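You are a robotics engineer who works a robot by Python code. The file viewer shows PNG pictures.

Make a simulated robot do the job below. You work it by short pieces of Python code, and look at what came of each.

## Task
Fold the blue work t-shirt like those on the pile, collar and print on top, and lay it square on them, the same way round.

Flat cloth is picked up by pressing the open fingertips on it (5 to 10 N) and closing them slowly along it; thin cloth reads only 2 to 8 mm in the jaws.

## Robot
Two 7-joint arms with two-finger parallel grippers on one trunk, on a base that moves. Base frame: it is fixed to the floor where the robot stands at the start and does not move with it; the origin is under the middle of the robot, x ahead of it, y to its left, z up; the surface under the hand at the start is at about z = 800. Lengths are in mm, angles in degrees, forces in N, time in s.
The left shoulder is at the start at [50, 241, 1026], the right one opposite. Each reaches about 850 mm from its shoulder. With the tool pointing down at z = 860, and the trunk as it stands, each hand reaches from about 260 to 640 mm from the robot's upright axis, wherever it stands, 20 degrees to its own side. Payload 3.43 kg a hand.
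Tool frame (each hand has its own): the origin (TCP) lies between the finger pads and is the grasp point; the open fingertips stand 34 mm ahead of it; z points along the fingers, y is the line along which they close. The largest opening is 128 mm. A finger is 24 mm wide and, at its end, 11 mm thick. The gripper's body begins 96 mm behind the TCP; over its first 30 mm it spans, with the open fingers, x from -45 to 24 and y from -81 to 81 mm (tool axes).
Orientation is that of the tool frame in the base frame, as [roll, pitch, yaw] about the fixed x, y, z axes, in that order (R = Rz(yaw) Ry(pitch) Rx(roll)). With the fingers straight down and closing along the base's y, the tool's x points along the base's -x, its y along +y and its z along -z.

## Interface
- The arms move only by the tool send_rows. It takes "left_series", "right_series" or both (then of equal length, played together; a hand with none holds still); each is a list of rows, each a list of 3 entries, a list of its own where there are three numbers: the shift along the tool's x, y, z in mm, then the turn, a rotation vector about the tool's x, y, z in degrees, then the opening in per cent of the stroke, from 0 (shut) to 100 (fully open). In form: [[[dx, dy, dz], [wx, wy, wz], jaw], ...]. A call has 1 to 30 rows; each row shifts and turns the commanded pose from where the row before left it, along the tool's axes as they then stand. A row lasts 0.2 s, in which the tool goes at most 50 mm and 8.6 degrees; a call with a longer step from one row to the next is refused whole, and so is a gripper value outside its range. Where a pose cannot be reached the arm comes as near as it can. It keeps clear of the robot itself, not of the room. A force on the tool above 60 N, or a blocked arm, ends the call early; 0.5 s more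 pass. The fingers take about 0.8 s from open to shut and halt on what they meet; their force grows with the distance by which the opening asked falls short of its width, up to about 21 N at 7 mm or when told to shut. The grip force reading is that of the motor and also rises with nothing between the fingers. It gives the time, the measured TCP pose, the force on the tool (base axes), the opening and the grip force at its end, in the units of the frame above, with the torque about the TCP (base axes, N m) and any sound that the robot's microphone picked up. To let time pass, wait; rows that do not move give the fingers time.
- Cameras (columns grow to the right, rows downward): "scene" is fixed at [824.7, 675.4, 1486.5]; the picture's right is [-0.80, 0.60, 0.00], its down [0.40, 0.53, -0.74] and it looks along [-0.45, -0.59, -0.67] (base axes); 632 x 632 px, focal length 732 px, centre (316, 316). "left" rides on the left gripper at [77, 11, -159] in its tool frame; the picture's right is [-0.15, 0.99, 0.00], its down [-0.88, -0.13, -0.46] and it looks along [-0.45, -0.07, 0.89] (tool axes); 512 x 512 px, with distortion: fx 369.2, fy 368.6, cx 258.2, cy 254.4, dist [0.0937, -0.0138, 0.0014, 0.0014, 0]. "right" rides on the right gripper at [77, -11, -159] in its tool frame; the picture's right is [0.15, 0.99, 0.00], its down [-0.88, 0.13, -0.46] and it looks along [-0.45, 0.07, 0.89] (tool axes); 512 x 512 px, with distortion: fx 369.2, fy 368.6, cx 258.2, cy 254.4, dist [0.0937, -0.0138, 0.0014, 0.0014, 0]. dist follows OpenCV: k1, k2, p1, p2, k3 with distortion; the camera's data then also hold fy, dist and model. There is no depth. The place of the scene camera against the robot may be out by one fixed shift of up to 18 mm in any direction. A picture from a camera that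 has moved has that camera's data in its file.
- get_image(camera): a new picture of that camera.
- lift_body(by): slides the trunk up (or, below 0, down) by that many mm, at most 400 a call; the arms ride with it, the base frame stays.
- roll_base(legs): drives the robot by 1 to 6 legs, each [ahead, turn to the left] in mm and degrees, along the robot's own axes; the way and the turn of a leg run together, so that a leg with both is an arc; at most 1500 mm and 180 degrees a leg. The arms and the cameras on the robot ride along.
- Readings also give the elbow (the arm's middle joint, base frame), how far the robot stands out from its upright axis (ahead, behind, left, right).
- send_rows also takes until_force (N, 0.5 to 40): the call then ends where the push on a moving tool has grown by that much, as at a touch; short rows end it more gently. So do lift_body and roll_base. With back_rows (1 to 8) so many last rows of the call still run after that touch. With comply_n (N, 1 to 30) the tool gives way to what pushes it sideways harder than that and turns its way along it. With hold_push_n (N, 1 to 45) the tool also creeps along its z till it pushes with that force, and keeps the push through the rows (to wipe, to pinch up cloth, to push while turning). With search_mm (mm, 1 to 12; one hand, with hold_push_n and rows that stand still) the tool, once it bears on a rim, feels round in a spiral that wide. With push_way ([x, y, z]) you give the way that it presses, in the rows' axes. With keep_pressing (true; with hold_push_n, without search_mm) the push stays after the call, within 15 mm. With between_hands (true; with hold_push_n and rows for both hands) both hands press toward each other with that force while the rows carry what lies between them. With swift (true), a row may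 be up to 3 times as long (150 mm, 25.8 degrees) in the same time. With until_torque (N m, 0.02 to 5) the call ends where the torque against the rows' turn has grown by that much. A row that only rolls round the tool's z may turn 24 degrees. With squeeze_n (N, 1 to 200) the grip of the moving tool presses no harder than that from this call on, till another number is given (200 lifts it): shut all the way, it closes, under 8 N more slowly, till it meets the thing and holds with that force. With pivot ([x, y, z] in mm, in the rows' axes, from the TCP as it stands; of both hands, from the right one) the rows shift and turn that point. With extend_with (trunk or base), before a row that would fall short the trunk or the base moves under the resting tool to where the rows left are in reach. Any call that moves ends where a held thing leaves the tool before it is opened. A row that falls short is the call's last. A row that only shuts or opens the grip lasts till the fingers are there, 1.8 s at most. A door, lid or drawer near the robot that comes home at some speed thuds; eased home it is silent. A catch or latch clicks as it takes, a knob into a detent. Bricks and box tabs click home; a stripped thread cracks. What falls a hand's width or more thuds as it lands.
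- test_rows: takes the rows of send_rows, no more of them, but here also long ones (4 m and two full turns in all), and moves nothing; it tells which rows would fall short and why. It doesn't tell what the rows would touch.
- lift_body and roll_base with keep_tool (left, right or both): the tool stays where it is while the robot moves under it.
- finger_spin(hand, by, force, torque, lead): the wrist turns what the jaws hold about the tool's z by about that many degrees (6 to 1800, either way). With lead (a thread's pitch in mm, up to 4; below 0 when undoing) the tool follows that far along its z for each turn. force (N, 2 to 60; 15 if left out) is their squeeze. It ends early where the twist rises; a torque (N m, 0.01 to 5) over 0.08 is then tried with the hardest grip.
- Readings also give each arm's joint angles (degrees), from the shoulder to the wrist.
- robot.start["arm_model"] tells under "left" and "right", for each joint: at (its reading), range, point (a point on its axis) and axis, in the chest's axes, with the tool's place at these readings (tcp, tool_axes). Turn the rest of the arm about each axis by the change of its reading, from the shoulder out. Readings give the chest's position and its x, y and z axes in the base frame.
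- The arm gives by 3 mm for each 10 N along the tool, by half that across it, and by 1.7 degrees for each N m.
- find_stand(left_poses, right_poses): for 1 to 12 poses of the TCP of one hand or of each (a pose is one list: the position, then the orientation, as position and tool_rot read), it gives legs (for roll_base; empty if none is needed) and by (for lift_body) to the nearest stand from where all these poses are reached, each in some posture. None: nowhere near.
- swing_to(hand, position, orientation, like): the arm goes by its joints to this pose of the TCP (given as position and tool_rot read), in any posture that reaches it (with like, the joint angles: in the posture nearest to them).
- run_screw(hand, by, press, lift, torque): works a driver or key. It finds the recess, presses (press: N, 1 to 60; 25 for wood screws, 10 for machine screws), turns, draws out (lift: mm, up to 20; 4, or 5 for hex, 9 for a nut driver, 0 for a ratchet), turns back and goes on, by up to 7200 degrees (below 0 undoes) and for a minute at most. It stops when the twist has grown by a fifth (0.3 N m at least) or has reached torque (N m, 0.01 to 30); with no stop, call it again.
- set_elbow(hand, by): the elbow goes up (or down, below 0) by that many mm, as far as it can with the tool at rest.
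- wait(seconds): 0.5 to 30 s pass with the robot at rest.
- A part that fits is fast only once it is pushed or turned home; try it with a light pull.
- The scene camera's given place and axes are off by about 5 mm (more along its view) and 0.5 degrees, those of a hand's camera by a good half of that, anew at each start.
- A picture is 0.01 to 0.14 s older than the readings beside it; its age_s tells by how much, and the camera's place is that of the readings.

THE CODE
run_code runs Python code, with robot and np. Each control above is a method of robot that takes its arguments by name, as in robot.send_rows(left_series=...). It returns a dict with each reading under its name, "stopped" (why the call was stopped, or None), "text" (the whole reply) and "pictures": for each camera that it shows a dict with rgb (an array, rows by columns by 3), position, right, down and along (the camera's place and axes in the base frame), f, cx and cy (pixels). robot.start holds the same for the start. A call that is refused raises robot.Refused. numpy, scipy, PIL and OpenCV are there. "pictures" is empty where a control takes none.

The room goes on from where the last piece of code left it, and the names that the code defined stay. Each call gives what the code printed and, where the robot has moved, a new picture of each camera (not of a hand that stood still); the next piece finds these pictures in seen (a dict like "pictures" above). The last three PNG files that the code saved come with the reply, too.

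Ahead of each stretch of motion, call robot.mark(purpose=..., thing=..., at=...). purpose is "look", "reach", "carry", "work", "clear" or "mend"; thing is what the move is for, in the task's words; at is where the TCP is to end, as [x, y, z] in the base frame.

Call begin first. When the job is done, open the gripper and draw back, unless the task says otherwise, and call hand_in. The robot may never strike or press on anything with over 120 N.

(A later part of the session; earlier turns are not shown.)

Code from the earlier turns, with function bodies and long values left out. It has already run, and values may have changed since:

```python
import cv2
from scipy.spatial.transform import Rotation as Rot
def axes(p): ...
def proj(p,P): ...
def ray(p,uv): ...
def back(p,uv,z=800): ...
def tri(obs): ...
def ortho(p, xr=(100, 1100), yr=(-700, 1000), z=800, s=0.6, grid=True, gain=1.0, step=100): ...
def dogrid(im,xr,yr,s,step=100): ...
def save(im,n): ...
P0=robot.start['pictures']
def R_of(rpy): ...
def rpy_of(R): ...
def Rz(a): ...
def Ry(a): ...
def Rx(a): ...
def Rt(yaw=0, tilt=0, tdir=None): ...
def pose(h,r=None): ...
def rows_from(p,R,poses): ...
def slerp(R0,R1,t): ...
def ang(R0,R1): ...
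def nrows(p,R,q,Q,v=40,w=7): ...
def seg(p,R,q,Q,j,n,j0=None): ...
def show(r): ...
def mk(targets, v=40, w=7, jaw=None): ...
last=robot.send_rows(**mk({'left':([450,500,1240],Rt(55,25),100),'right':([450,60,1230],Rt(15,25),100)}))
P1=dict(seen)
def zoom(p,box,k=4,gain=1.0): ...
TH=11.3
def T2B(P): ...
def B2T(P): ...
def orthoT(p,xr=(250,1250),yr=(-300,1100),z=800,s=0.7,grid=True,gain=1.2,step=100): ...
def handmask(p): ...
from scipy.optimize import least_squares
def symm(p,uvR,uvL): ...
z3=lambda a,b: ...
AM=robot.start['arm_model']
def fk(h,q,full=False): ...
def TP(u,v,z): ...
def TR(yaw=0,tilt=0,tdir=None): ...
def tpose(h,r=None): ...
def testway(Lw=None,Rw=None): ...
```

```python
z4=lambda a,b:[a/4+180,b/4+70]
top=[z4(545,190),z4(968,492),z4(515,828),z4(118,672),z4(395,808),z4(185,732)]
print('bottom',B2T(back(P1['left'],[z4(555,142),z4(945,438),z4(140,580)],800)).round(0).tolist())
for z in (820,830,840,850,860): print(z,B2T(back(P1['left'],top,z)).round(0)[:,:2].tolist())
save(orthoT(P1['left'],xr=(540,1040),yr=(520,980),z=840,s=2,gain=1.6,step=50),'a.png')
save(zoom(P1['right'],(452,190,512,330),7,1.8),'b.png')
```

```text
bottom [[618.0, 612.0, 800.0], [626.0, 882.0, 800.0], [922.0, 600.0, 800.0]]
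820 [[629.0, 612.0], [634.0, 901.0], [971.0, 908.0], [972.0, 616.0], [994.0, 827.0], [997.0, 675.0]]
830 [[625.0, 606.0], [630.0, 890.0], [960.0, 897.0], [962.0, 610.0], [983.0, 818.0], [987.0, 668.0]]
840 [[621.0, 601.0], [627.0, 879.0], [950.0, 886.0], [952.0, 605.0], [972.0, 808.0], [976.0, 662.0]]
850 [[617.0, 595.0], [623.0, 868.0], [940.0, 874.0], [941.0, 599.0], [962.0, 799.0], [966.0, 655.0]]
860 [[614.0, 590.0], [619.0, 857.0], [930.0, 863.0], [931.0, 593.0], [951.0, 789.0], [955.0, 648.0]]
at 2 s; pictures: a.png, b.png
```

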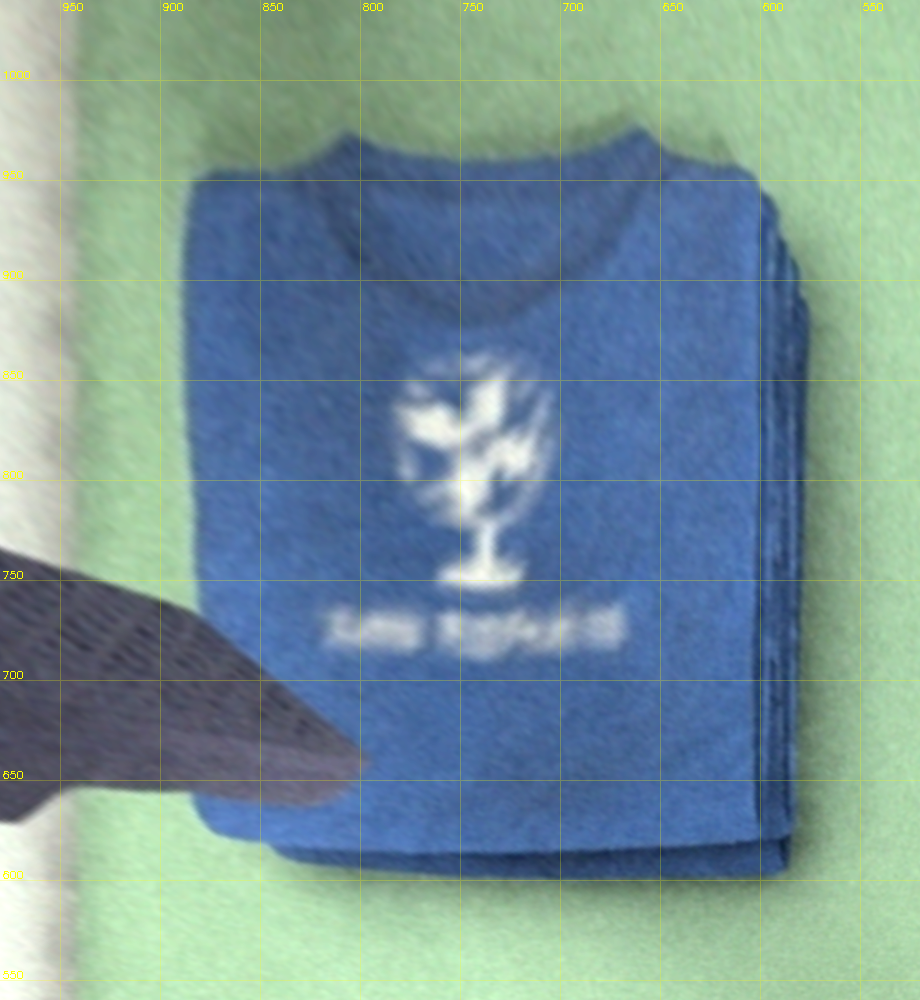

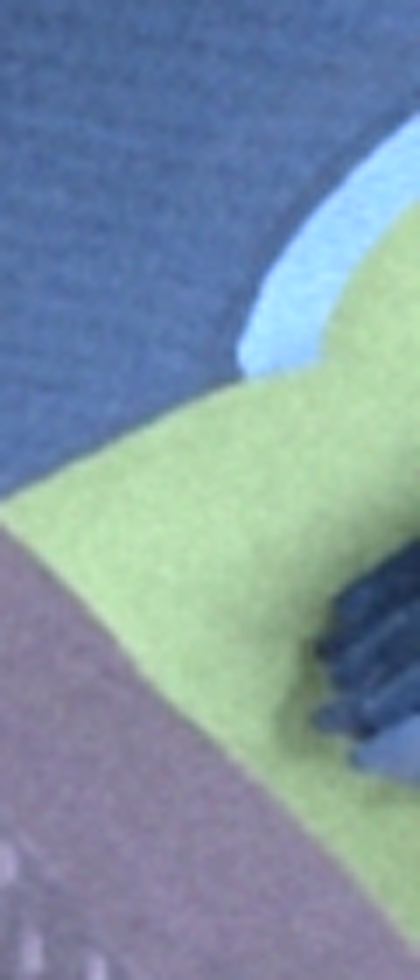

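```python
def ease(t): return t*t*(3-2*t)*0.5+t*0.5
def mk2(targets,v=38,w=6.6,j0=None):
    n=max(nrows(*pose(h),t[0],t[1],v,w) for h,t in targets.items())
    out={}
    for h,t in targets.items():
        p,R=pose(h); a=JAW[h]
        ps=[(p+(np.asarray(t[0])-p)*ease(i/n),slerp(R,t[1],ease(i/n)),a+(t[2]-a)*i/n) for i in range(1,n+1)]
        out[h+'_series']=rows_from(p,R,ps)
    return out
JAW={'left':100,'right':100}
def send(**kw):
    global last
    last=robot.send_rows(**kw)
    for h in ('left','right'):
        if h+'_series' in kw: JAW[h]=kw[h+'_series'][-1][2]
    st(); return last
def st(r=None):
    r=r or last
    print('t',r['time'],'stopped',r['stopped'],'base',r.get('robot x, y, heading'),'chest z',r.get('chest position',[0,0,0])[2])
    for h in ('left','right'):
        p,R=tpose(h,r)
        print(' ',h,p.round(1),'z',R[:,2].round(2),'y',R[:,1].round(2),'F',B2T(r[h+'_ft_force']).round(1),'gap',r[h+'_finger_gap'],'gf',r[h+'_grasp_force'],'q',r[h+'_joint angles'],'elb',B2T(r[h+'_elbow']).round(0))
kw=mk2({'left':(TP(415,330,872),TR(90),44),'right':(TP(524,-160,872),TR(-90),44)})
print(len(kw['left_series']),robot.test_rows(**kw)['text'])
robot.mark(purpose="reach",thing="the blue work t-shirt (near sleeve and hem)",at=TP(415,330,836).tolist())
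send(**kw)
```

```text
15 every row is in reach
t 5.8 stopped None base [-3.8, -2.9, 0.0] chest z 1025.8
  left [414.7 330.2 872.1] z [ 0.01  0.   -1.  ] y [-1.   -0.   -0.01] F [-0.1  0.5  0.3] gap 56.0 gf 0.1 q [-2.9, 103.4, 11.1, 119.1, 105.4, -90.2, 132.2] elb [ 178.  517. 1100.]
  right [ 524.3 -159.3  871.7] z [ 0.    0.01 -1.  ] y [ 1. -0.  0.] F [ 0.6 -0.9  0.3] gap 55.9 gf 0.1 q [118.7, 5.5, -125.8, 65.1, -49.0, 76.3, -55.8] elb [ 272. -314. 1164.]
at 6 s; pictures: scene, right, left
```

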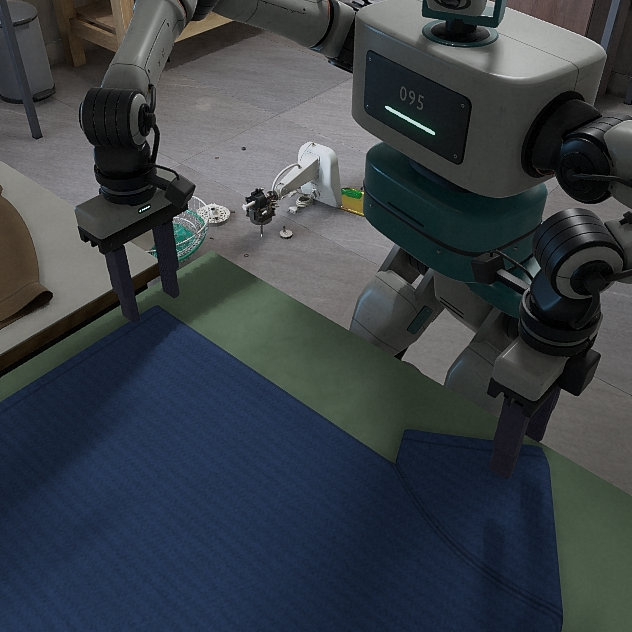

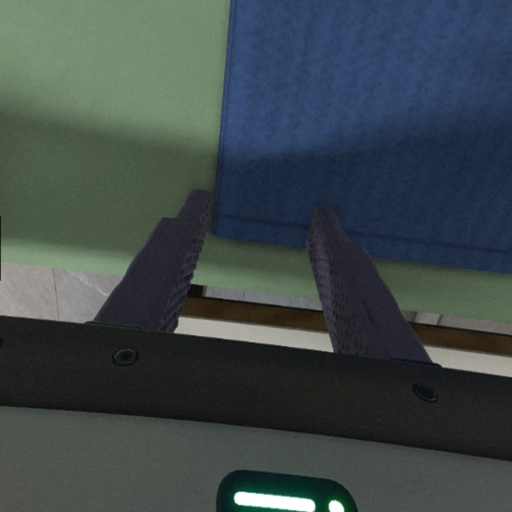

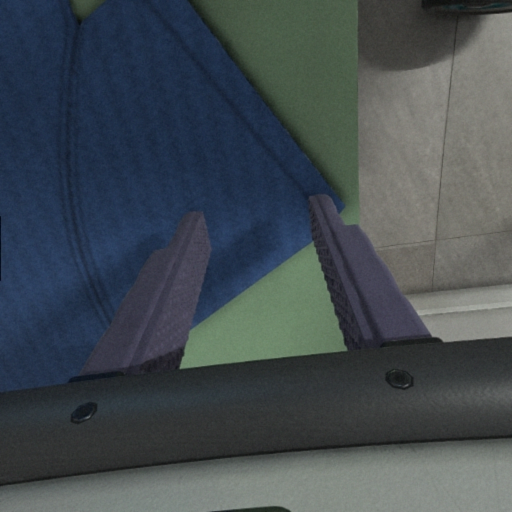

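```python
P2=dict(seen)
def foot(im,xr,yr,s,c,R,gap,col=(255,0,0)):
    im=im.copy()
    for sg in (1,-1):
        pts=[c[:2]+R[:2,0]*a+R[:2,1]*sg*b for a,b in ((-12,gap/2),(12,gap/2),(12,gap/2+11),(-12,gap/2+11))]
        cv2.polylines(im,[np.array([[(yr[1]-p[1])*s,(xr[1]-p[0])*s] for p in pts]).round().astype(np.int32)],True,col,1)
    return im
for h,xr,yr,n in (('left',(320,620),(180,520),'a.png'),('right',(420,720),(-280,60),'b.png')):
    im=orthoT(P2[h],xr,yr,801,2.4,gain=1.5,step=50); p,R=tpose(h)
    save(foot(im,xr,yr,2.4,p,R,56),n)
print(tri([(P2['left'],[346,204]),(P1['scene'],[546,447])]))
print(B2T(tri([(P2['right'],[213,234]),(P0['right'],[207,231]),(P1['right'],[213,234])][:2])[0]))
print(B2T(tri([(P2['left'],[79,21]),(P0['left'],[186,173]),(P1['right'],[470,43])])[0]))
```

```text
(array([282.48995539, 407.94833949, 794.13822914]), [array([1.6, 1.5]), array([-1.2,  0.3])])
[ 497.16031775 -186.73400114  796.61022781]
[489.66237653 224.42679331 808.67926272]
at 6 s; pictures: a.png, b.png
```

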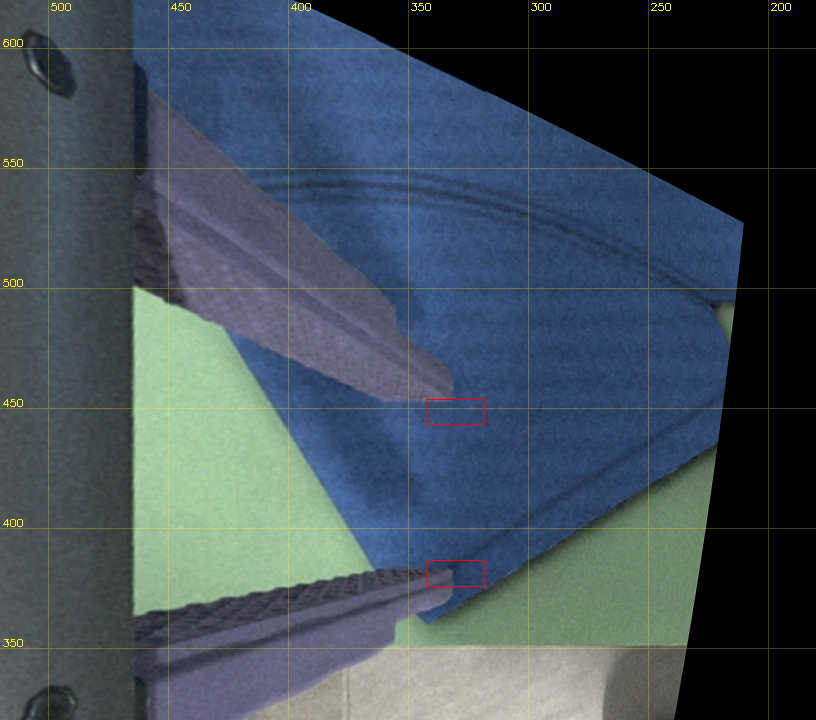

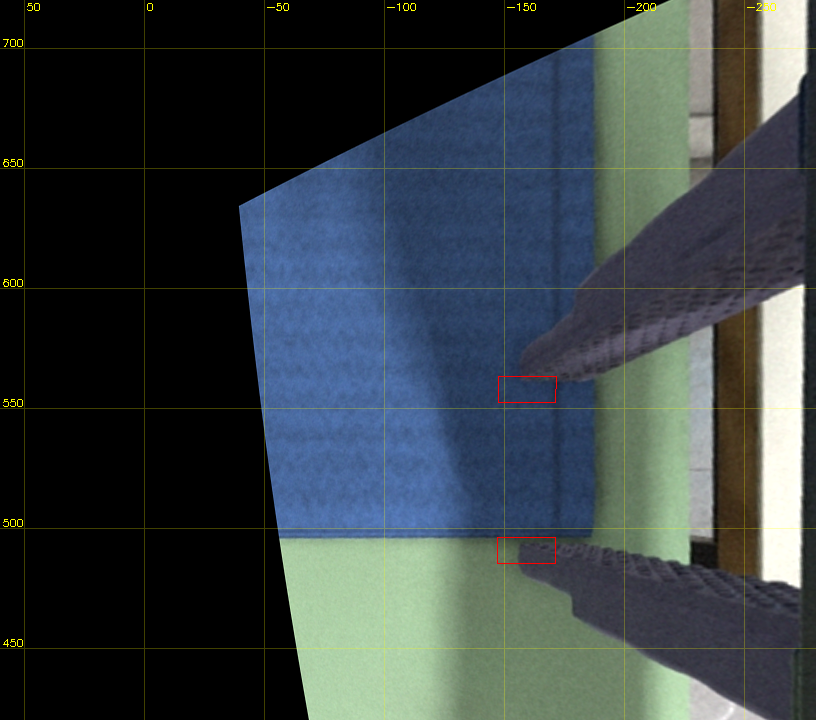

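```python
kw=mk2({'left':(TP(415,333,842),TR(90),44),'right':(TP(531,-161,842),TR(-90),40)},v=12)
send(**kw)
Z=[0,0,0]
send(left_series=[[Z,Z,44]]*8,right_series=[[Z,Z,40]]*8,hold_push_n=7)
print(last['text'])
```

```text
t 7.0 stopped None base [-3.8, -2.9, 0.0] chest z 1025.8
  left [415.3 333.3 841.7] z [-0. -0. -1.] y [-1.  0.  0.] F [-1.   0.4  0.5] gap 56.0 gf 0.1 q [-4.2, 100.7, 8.1, 119.7, 101.4, -87.9, 132.0] elb [ 179.  520. 1085.]
  right [ 530.9 -160.5  841.8] z [-0.   -0.01 -1.  ] y [ 1.    0.01 -0.  ] F [ 0.2 -0.7 -0.1] gap 50.9 gf 0.0 q [115.3, 4.4, -126.8, 63.8, -50.8, 74.3, -56.4] elb [ 281. -310. 1148.]
t 8.9 stopped None base [-3.8, -2.9, 0.0] chest z 1025.8
  left [415.  332.5 836.9] z [-0.    0.01 -1.  ] y [-1. -0.  0.] F [-1.   1.6  7. ] gap 56.0 gf 0.1 q [-6.1, 101.6, 8.5, 119.9, 101.0, -86.6, 132.4] elb [ 182.  518. 1088.]
  right [ 530.9 -160.2  836. ] z [ 0.01 -0.   -1.  ] y [1.   0.01 0.01] F [-0.8 -1.5  6.5] gap 50.8 gf 0.1 q [114.8, 4.4, -126.9, 64.3, -51.3, 73.3, -56.0] elb [ 282. -310. 1145.]
time: 8.9
left_position: [341.8, 407.4, 836.9]
left_tool_rot: [179.8, 0.3, -78.7]
left_ft_force: [-1.3, 1.4, 7.0]
left_mean force: [-0.94, 1.15, 5.02]
left_moment: [-0.22, -0.1, -0.07]
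left_finger_gap: 56.0
left_grasp_force: 0.1
left_joint angles: [-6.1, 101.6, 8.5, 119.9, 101.0, -86.6, 132.4]
left_elbow: [77.0, 544.0, 1088.0]
right_position: [552.0, -53.1, 836.0]
right_tool_rot: [179.7, 0.2, 101.7]
right_ft_force: [-0.5, -1.6, 6.5]
right_mean force: [-0.24, -1.48, 4.96]
right_moment: [0.34, 0.05, -0.05]
right_finger_gap: 50.8
right_grasp_force: 0.1
right_joint angles: [114.8, 4.4, -126.9, 64.3, -51.3, 73.3, -56.0]
right_elbow: [337.0, -249.0, 1145.0]
left joints allow a turn about the tool's z of: [300.0, -40.0]
right joints allow a turn about the tool's z of: [230.0, -120.0]
trunk travel left (down, up): [-198.0, 204.0]
robot x, y, heading: [-3.8, -2.9, 0.0]
stands out: [620.0, 280.0, 610.0, 320.0]
chest position: [-0.7, -0.2, 1025.8]
chest axes: [[1.0, 0.0, 0.001], [0.0, 1.0, 0.0003], [-0.001, -0.0003, 1.0]]
at 9 s; pictures: scene, right, left
```

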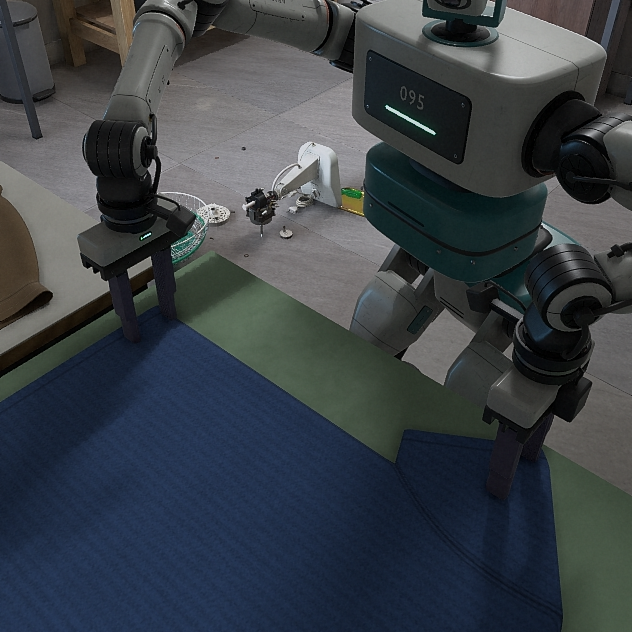

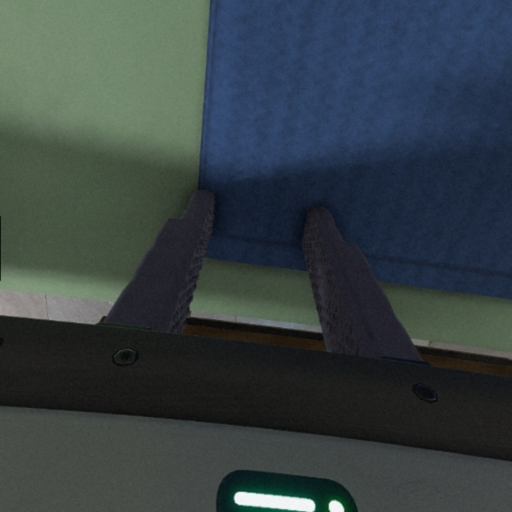

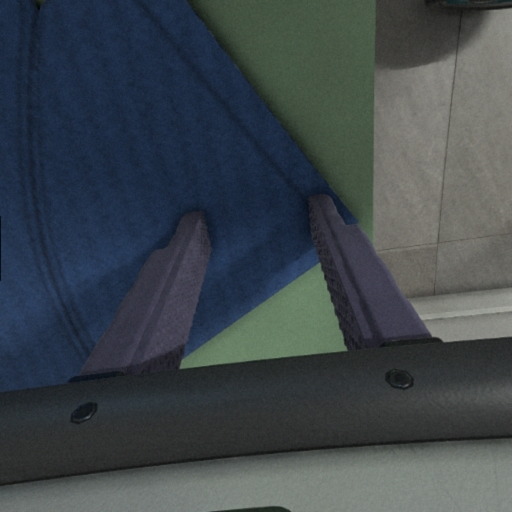

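```python
def closing(j0,n=10,hold=2): return [[Z,Z,float(j0*(1-(i+1)/n))] for i in range(n)]+[[Z,Z,0]]*hold
robot.mark(purpose="work",thing="the blue work t-shirt (pinch the near side)",at=TP(415,333,837).tolist())
send(left_series=closing(44,9),right_series=closing(40,9),hold_push_n=7)
```

```text
t 17.9 stopped None base [-3.8, -2.9, 0.0] chest z 1025.8
  left [415.  332.5 836.9] z [ 0. -0. -1.] y [-1.  0. -0.] F [-1.2  1.7  6.9] gap 3.5 gf 21.5 q [-4.9, 100.7, 7.8, 120.0, 100.7, -87.0, 132.1] elb [ 180.  520. 1084.]
  right [ 531.3 -160.6  836.1] z [ 0.01 -0.01 -1.  ] y [1.   0.01 0.01] F [1.3 0.4 6.9] gap 5.2 gf 4.3 q [114.9, 4.5, -126.9, 64.4, -51.6, 73.2, -55.8] elb [ 282. -310. 1145.]
at 18 s; pictures: scene, right, left
```

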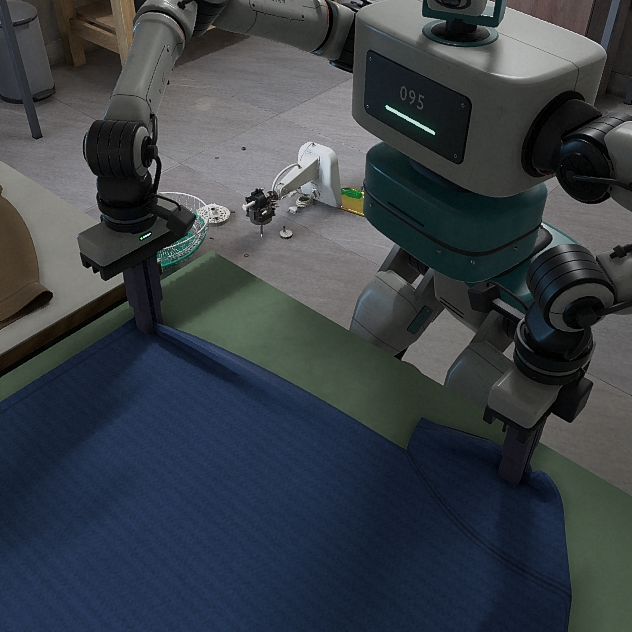

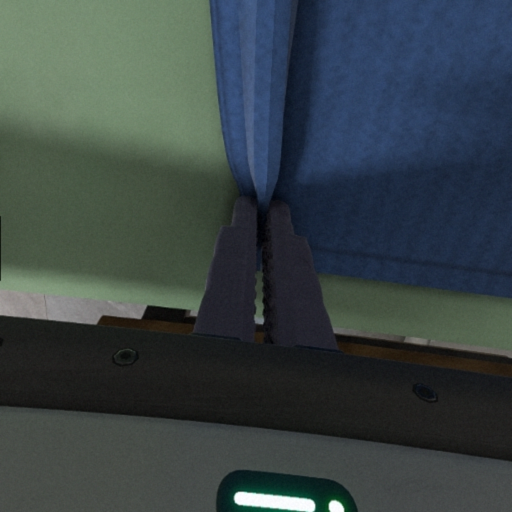

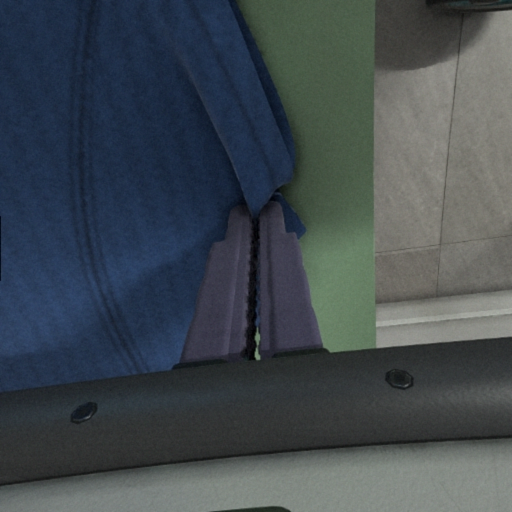

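```python
def path(h,pts):
    # pts: list of (u,v,z,Rtable->base matrix,jaw)
    return rows_from(*pose(h),[(TP(*p[:3]),p[3],p[4]) for p in pts])
def lerp(a,b,t): return np.asarray(a,float)+(np.asarray(b,float)-np.asarray(a,float))*t
N=14
Lp=[(413,332.5,848,TR(90),0)];Rp=[(530,-160.6,845,TR(-90),0)]
for i in range(1,N+1):
    t=ease(i/N)
    Lp.append((413+(246-413)*t,332.5,848+(890-848)*min(1,t*1.3),TR(90),0))
    Rp.append((530+(354-530)*t,-160.6,845+(858-845)*min(1,t*2),TR(-90),0))
kw=dict(left_series=path('left',Lp),right_series=path('right',Rp))
tx=robot.test_rows(**kw)['text']; print(tx)
if tx.startswith('every'):
    robot.mark(purpose="work",thing="the blue work t-shirt (draw it nearer)",at=TP(246,332.5,890).tolist())
    send(**kw)
    save(orthoT(last['pictures']['scene'] if last['pictures'] else robot.get_image(camera='scene')['pictures']['scene'],(150,950),(-300,600),801,1.0,gain=1.6,step=50),'a.png')
```

```text
left hand would fall short: row 13, 14, 15 (row 13: joint 4 at its end (1 is at the shoulder); short by 9.0 mm and 0.0 degrees; the last pose is in reach with the trunk moved by -50.0 mm; with extend_with the robot looks for a place from which the rows are in reach)
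at 18 s; pictures: scene
```

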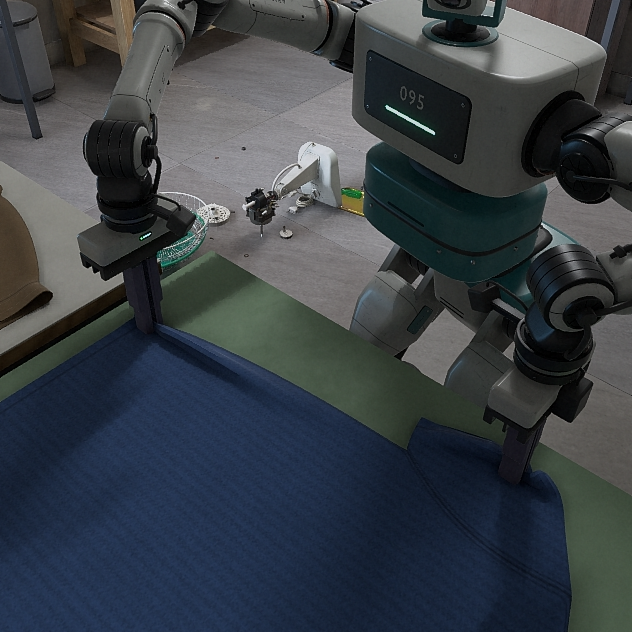

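```python
def tippath(h,pts):
    # pts: (u,v,z of fingertip, R base, jaw)
    return rows_from(*pose(h),[(TP(*p[:3])-34*p[3][:,2],p[3],p[4]) for p in pts])
def tip(h,r=None):
    p,R=tpose(h,r); return p+34*R[:,2]
def scene(): return robot.get_image(camera='scene')['pictures']['scene']
Lp=[(413,332.5,814,TR(90),0)];Rp=[(530,-160.6,811,TR(-90),0)]
for i in range(1,N+1):
    t=ease(i/N)
    Lp.append((413+(246-413)*t,332.5,814+(856-814)*min(1,t*1.3),TR(90,-11*t,0),0))
    Rp.append((530+(354-530)*t,-160.6,811+(824-811)*min(1,t*2),TR(-90),0))
kw=dict(left_series=tippath('left',Lp),right_series=tippath('right',Rp))
tx=robot.test_rows(**kw)['text']; print(tx)
if tx.startswith('every'):
    robot.mark(purpose="work",thing="the blue work t-shirt (draw it nearer)",at=TP(252,332.5,890).tolist())
    send(**kw)
    save(orthoT(scene(),(150,950),(-300,600),801,1.0,gain=1.6,step=50),'a.png')
```

```text
every row is in reach
t 21.4 stopped None base [-3.8, -2.9, 0.0] chest z 1026.2
  left [252.5 331.8 885.5] z [-0.2   0.   -0.98] y [-0.98 -0.    0.2 ] F [ 1.4  0.1 -1.2] gap 3.5 gf 20.4 q [41.4, 122.7, -31.5, 140.2, 123.5, -89.7, 129.0] elb [  58.  506. 1157.]
  right [ 354.1 -160.3  855.1] z [-0.01  0.   -1.  ] y [ 1.   -0.   -0.01] F [ 0.3 -0.2 -0.5] gap 4.8 gf 4.2 q [134.3, 20.3, -127.4, 113.0, -54.1, 61.6, -32.0] elb [ 199. -380. 1225.]
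at 22 s; pictures: scene, right, left, a.png
```

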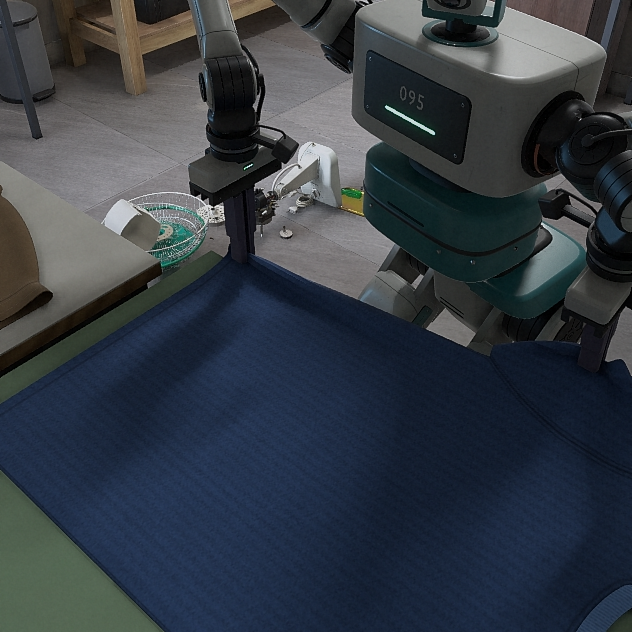

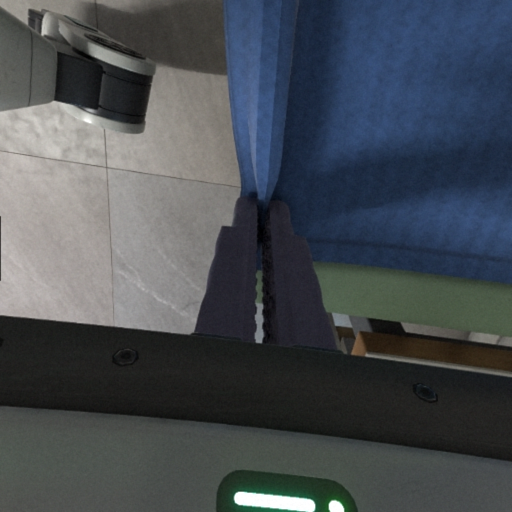

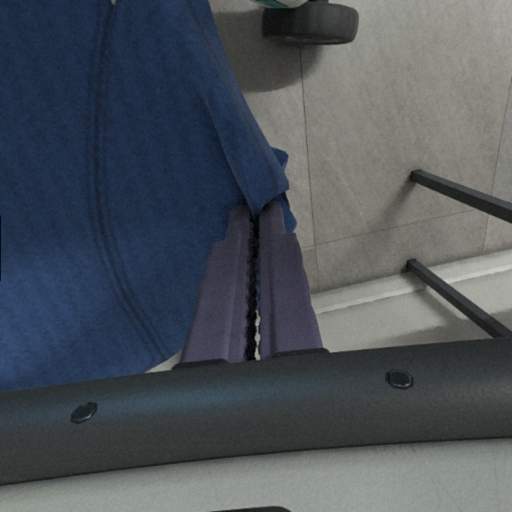

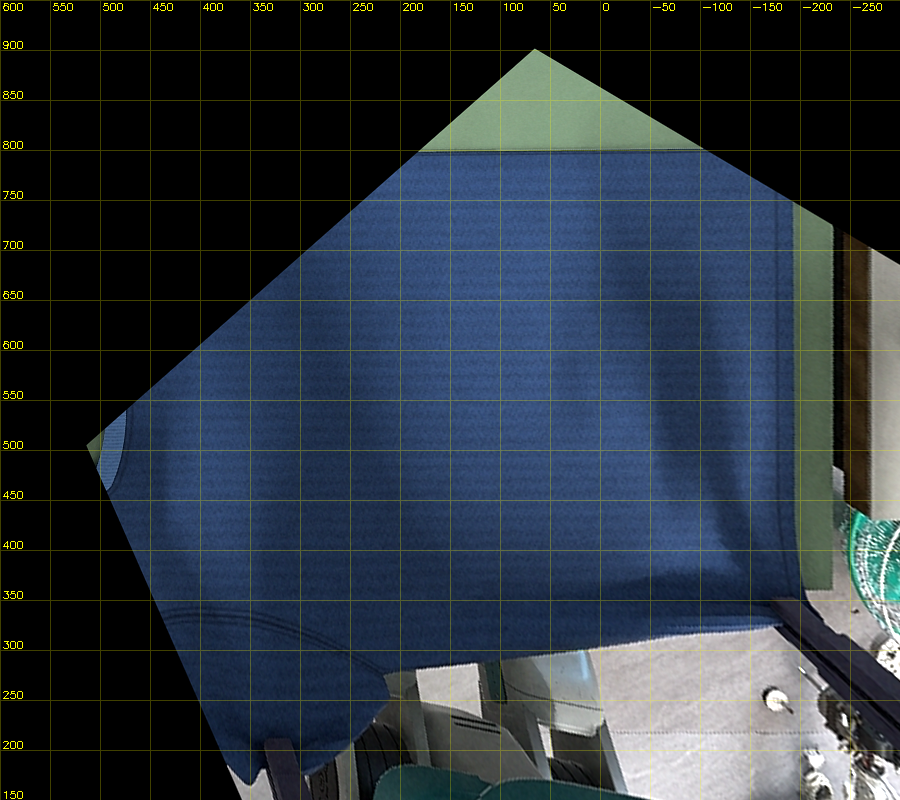

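```python
P3=dict(seen)
print('rack feet',B2T(back(P3['left'],[[415,175],[411,264],[310,305],[511,262]],0)).round(0).tolist())
def nearfold(tl,tr,N=16):
    Lp=[];Rp=[]
    for i in range(1,N+1):
        t=ease(i/N); ph=np.radians(19+(180-19)*t)
        rl=167+(151-167)*min(1,t*2.5); rr=53+(41-53)*min(1,t*2.5)
        Lp.append((404-rl*np.cos(ph),332,803+0.9*rl*np.sin(ph)+19*t**2,TR(90,-11+(tl+11)*t,0),0))
        Rp.append((404-rr*np.cos(ph),-160.5,803+1.0*rr*np.sin(ph)+15*t**2,TR(-90,tr*t,0),0))
    return dict(left_series=tippath('left',Lp),right_series=tippath('right',Rp))
for tl,tr in ((-28,-35),(-24,-30),(-20,-26)):
    kw=nearfold(tl,tr); tx=robot.test_rows(**kw)['text']; print(tl,tr,tx)
    if tx.startswith('every'): break
```

```text
rack feet [[-383.0, 638.0, 0.0], [-386.0, 958.0, 0.0], [-11.0, 1031.0, 0.0], [-769.0, 1045.0, 0.0]]
-28 -35 left hand would fall short: row 15, 16 (row 15: joint 1, 2 at its end (1 is at the shoulder); short by 9.0 mm and 1.0 degrees; another posture of the arm reaches the last pose; with extend_with the robot looks for a place from which the rows are in reach)
-24 -30 every row is in reach
at 22 s; pictures: scene
```

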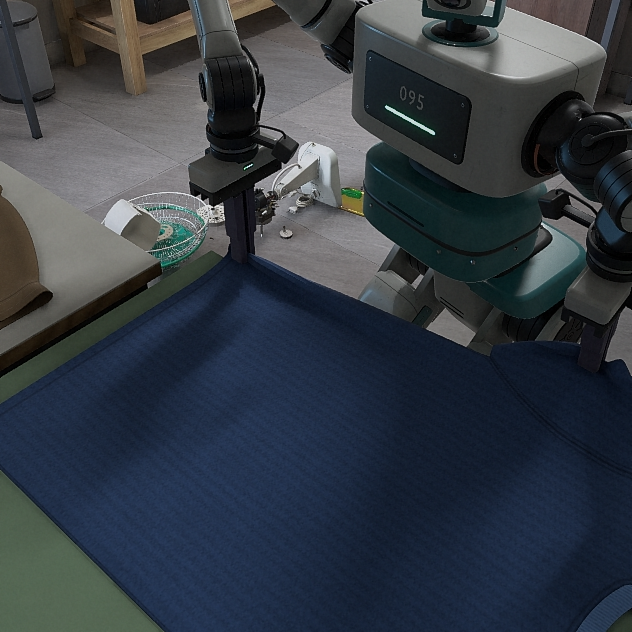

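```python
robot.mark(purpose="work",thing="the blue work t-shirt (fold the near side in)",at=TP(569,332,853).tolist())
send(**kw)
print(tip('left'),tip('right'))
save(orthoT(scene(),(250,950),(-300,600),805,1.0,gain=1.8,step=50),'a.png')
```

```text
t 25.4 stopped None base [-3.8, -2.9, 0.0] chest z 1027.1
  left [568.4 333.  853.1] z [-0.4  -0.   -0.92] y [-0.92 -0.    0.4 ] F [-0.4  0.6 -0.4] gap 3.5 gf 20.5 q [-65.3, 144.1, 33.3, 45.7, 136.4, -101.2, 96.0] elb [ 366.  349. 1119.]
  right [ 461.6 -160.7  848.1] z [-0.5   0.   -0.86] y [ 0.86  0.   -0.5 ] F [-0.1 -0.1 -0.5] gap 4.8 gf 3.8 q [105.1, -3.4, -126.1, 41.2, -38.8, 106.5, -64.8] elb [ 304. -271. 1096.]
[554.80784234 332.96239916 821.91995747] [ 444.46489174 -160.50291142  818.71505954]
at 26 s; pictures: scene, right, left, a.png
```

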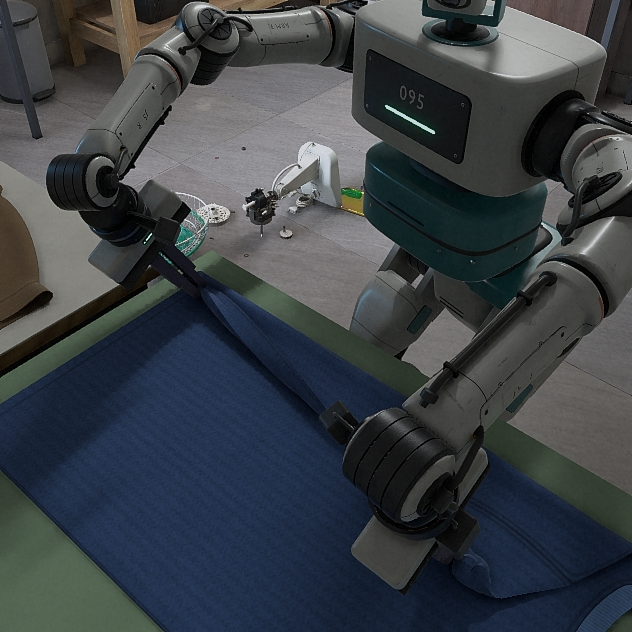

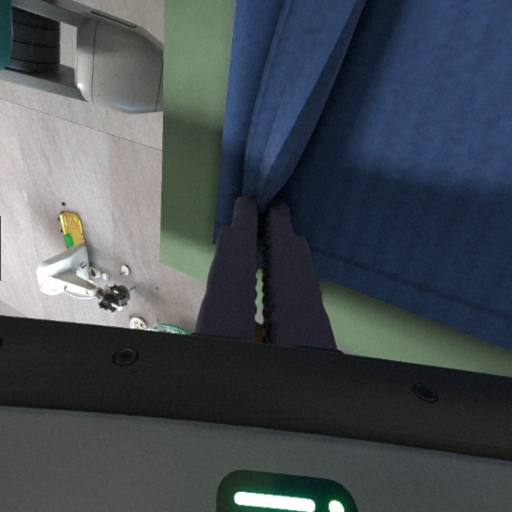

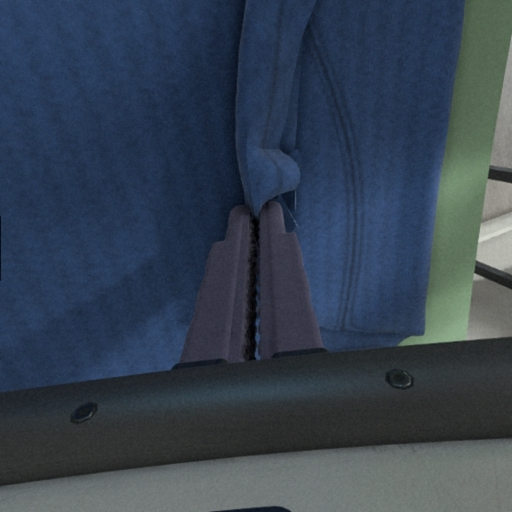

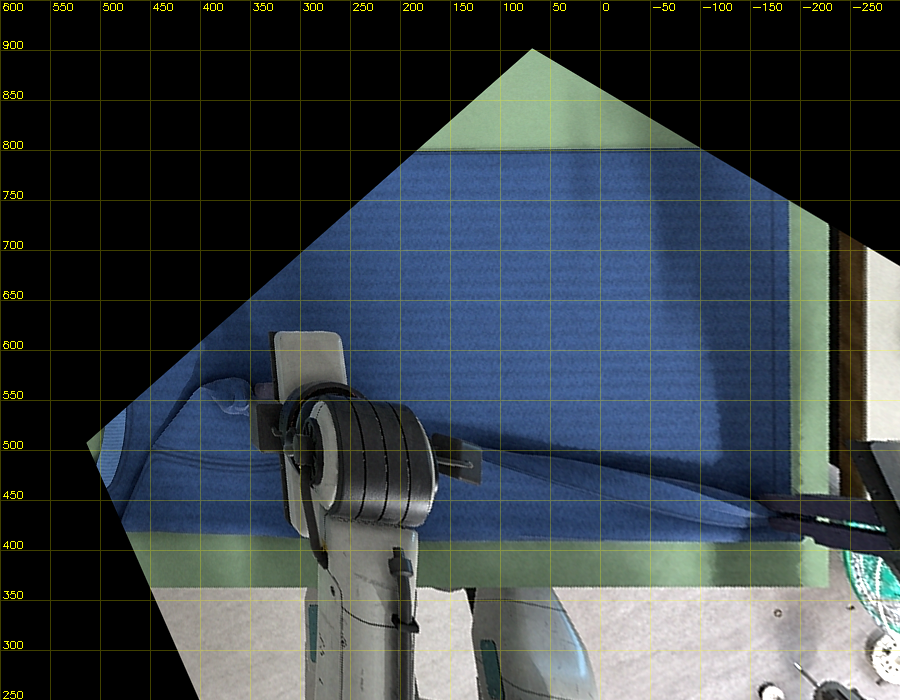

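```python
Lp=[(555,333,825,TR(90,-24,0),22),(570,333,826,TR(90,-20,0),22),(595,333,829,TR(90,-14,0),22),(620,333,840,TR(90,-8,0),22),(630,333,865,TR(90,-4,0),26),(630,333,900,TR(90,0,0),30)]
Rp=[(445,-160.5,822,TR(-90,-30,0),22),(460,-160.5,822,TR(-90,-26,0),22),(485,-160.5,824,TR(-90,-20,0),22),(510,-160.5,835,TR(-90,-13,0),22),(525,-160.5,862,TR(-90,-6,0),26),(530,-160.5,900,TR(-90,0,0),30)]
# first row only opens
Lp=[Lp[0]]*3+Lp[1:]; Rp=[Rp[0]]*3+Rp[1:]
kw=dict(left_series=tippath('left',Lp),right_series=tippath('right',Rp))
tx=robot.test_rows(**kw)['text']; print(tx)
if tx.startswith('every'):
    robot.mark(purpose="clear",thing="the blue work t-shirt (near side)",at=TP(630,333,934).tolist())
    send(**kw)
    save(orthoT(scene(),(250,950),(-300,600),805,1.0,gain=1.8,step=50),'a.png')
```

```text
every row is in reach
t 28.3 stopped None base [-3.8, -2.9, 0.0] chest z 1026.4
  left [631.4 332.6 934.2] z [-0.01  0.   -1.  ] y [-1.   -0.    0.01] F [0.1 0.6 0.2] gap 38.5 gf 0.0 q [-51.7, 141.8, 34.3, 51.8, 130.5, -88.4, 99.5] elb [ 335.  365. 1169.]
  right [ 530.  -159.8  933.7] z [ 0. -0. -1.] y [1. 0. 0.] F [-0.7 -1.3 -0.1] gap 38.8 gf 0.0 q [122.8, 3.1, -125.0, 57.7, -45.3, 84.4, -59.7] elb [ 263. -299. 1185.]
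at 28 s; pictures: scene, right, left, a.png
```

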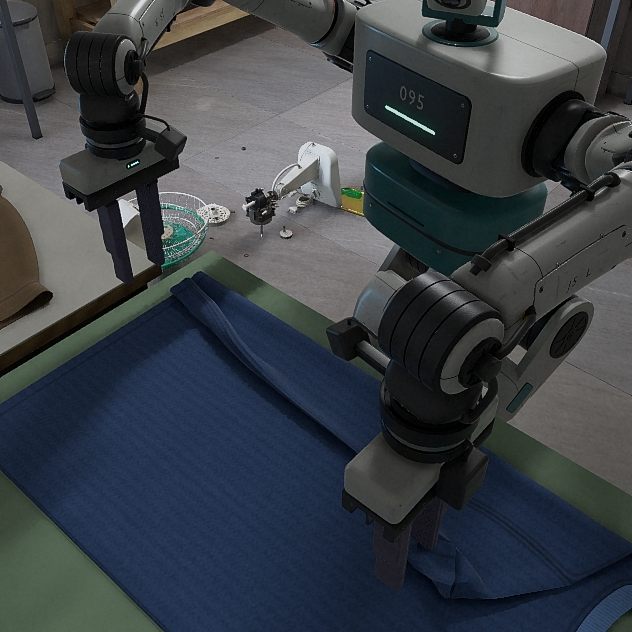

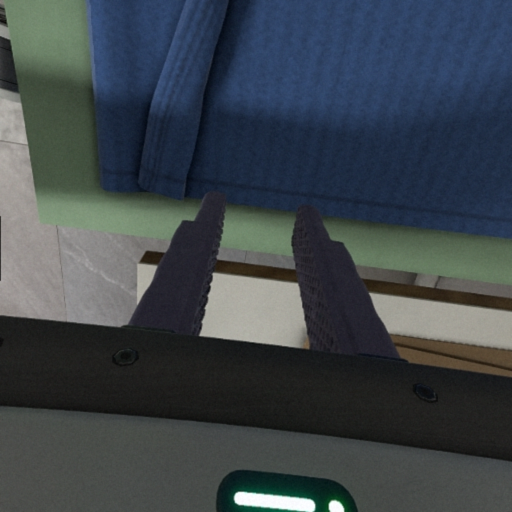

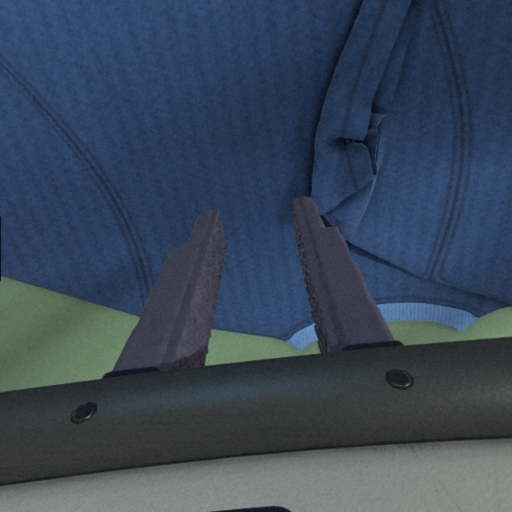

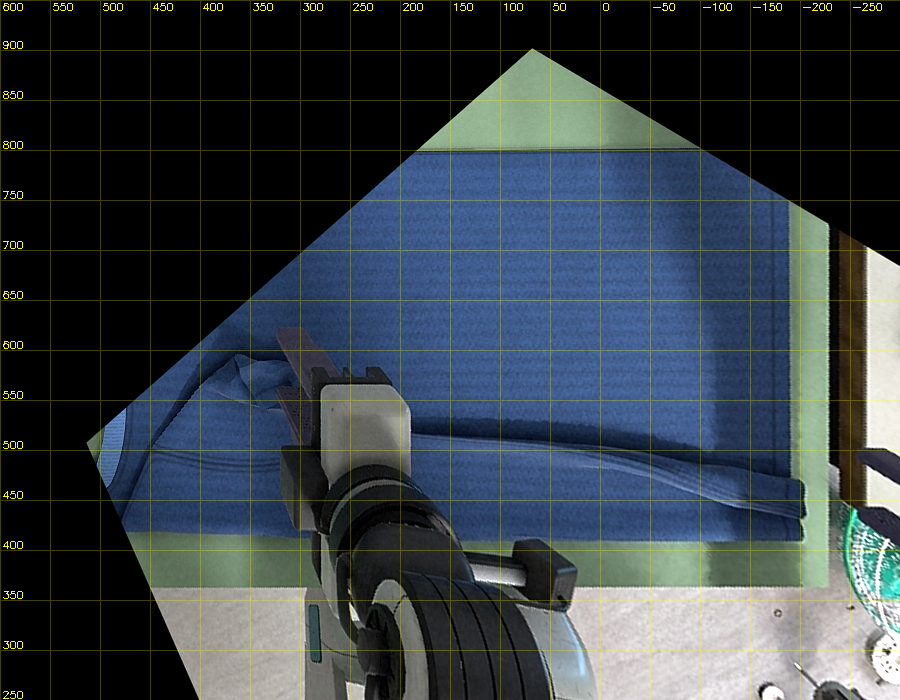

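```python
P4=dict(seen)
belt=[z3(103,265),z3(125,300),z3(200,362),z3(300,425),z3(370,457),z3(430,465),z3(490,455),z3(540,433)]
for z in (830,836): print(z,back(P1['scene'],belt,z).round(0)[:,:2].tolist())
hip=[z3(420,565),z3(520,630),z3(580,655),z3(640,640),z3(770,545),z3(788,510)]
for z in (720,750,780): print(z,back(P1['scene'],hip,z).round(0)[:,:2].tolist())
save(P4['right']['rgb'],'x.png')
def ik(h,P,Q,q0,it=60,wn=0.0):
    # chest frame
    lo,hi=np.array(AM[h]['range']).T; q=np.array(q0,float)
    for k in range(it):
        p,R,pts,ax=fk(h,q,True)
        e=np.r_[P-p,200*Rot.from_matrix(Q@R.T).as_rotvec()]
        if np.linalg.norm(e)<0.3: break
        J=np.r_[np.cross(ax,p-pts).T,200*ax.T]
        free=np.ones(7,bool)
        for _ in range(3):
            Jf=J*free; dq=np.degrees(Jf.T@np.linalg.solve(Jf@Jf.T+15**2*np.eye(6),e))
            hit=((q<=lo+1.01)&(dq<0))|((q>=hi-1.01)&(dq>0))
            if not hit.any(): break
            free&=~hit
        m=np.abs(dq).max()
        if m>15: dq*=15/m
        q=np.clip(q+dq,lo+1,hi-1)
    return q,np.linalg.norm(e)
def chestT(st_,P,Q,cz=1026):
    # st_=(u,v,heading) in table frame; P,Q in table frame -> chest frame
    R=Rz(st_[2]); return R.T@(np.asarray(P,float)-[st_[0],st_[1],cz]),R.T@Q
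print(ik('left',*chestT((178,80,-5),[850,315,837],Rt(90)),last['left_joint angles']))
print(ik('left',*chestT((178,80,-5),[850,315,837],Rt(90)),[105,0,126,41,39,100,-65]))
print(ik('left',*chestT((178,-40,-10),[850,315,837],Rt(90)),last['left_joint angles']))
print(ik('right',*chestT((178,80,-5),[768,-160,837],Rt(-90)),last['right_joint angles']))
```

```text
830 [[124.0, -115.0], [137.0, -80.0], [144.0, -11.0], [142.0, 61.0], [133.0, 102.0], [114.0, 124.0], [84.0, 137.0], [50.0, 139.0]]
836 [[130.0, -107.0], [143.0, -73.0], [151.0, -5.0], [148.0, 67.0], [139.0, 107.0], [120.0, 129.0], [91.0, 141.0], [57.0, 144.0]]
720 [[65.0, 92.0], [62.0, 161.0], [52.0, 194.0], [18.0, 205.0], [-102.0, 197.0], [-135.0, 183.0]]
750 [[95.0, 115.0], [92.0, 182.0], [82.0, 213.0], [49.0, 223.0], [-65.0, 215.0], [-98.0, 202.0]]
780 [[124.0, 137.0], [122.0, 202.0], [113.0, 231.0], [81.0, 242.0], [-29.0, 234.0], [-60.0, 222.0]]
(array([-65.        , 146.        ,  50.70460631,  64.86904903,
       118.95361411, -68.0087774 , 115.72070595]), np.float64(47.78081329872744))
(array([104.14122332,  -4.22281086, 136.64062134,  26.96081647,
        43.01774658,  84.37964679, -99.22609185]), np.float64(0.28346925160915803))
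(array([-65.        , 146.        ,  28.32200985,  42.60674492,
       139.22004855, -76.14691701,  91.47658135]), np.float64(8.976353366463503))
(array([ 112.07083942,   14.41950854, -131.9312404 ,   53.37723405,
        -50.51210775,   77.02156232,  -68.8282812 ]), np.float64(0.15641819596804427))
at 28 s; pictures: x.png
```

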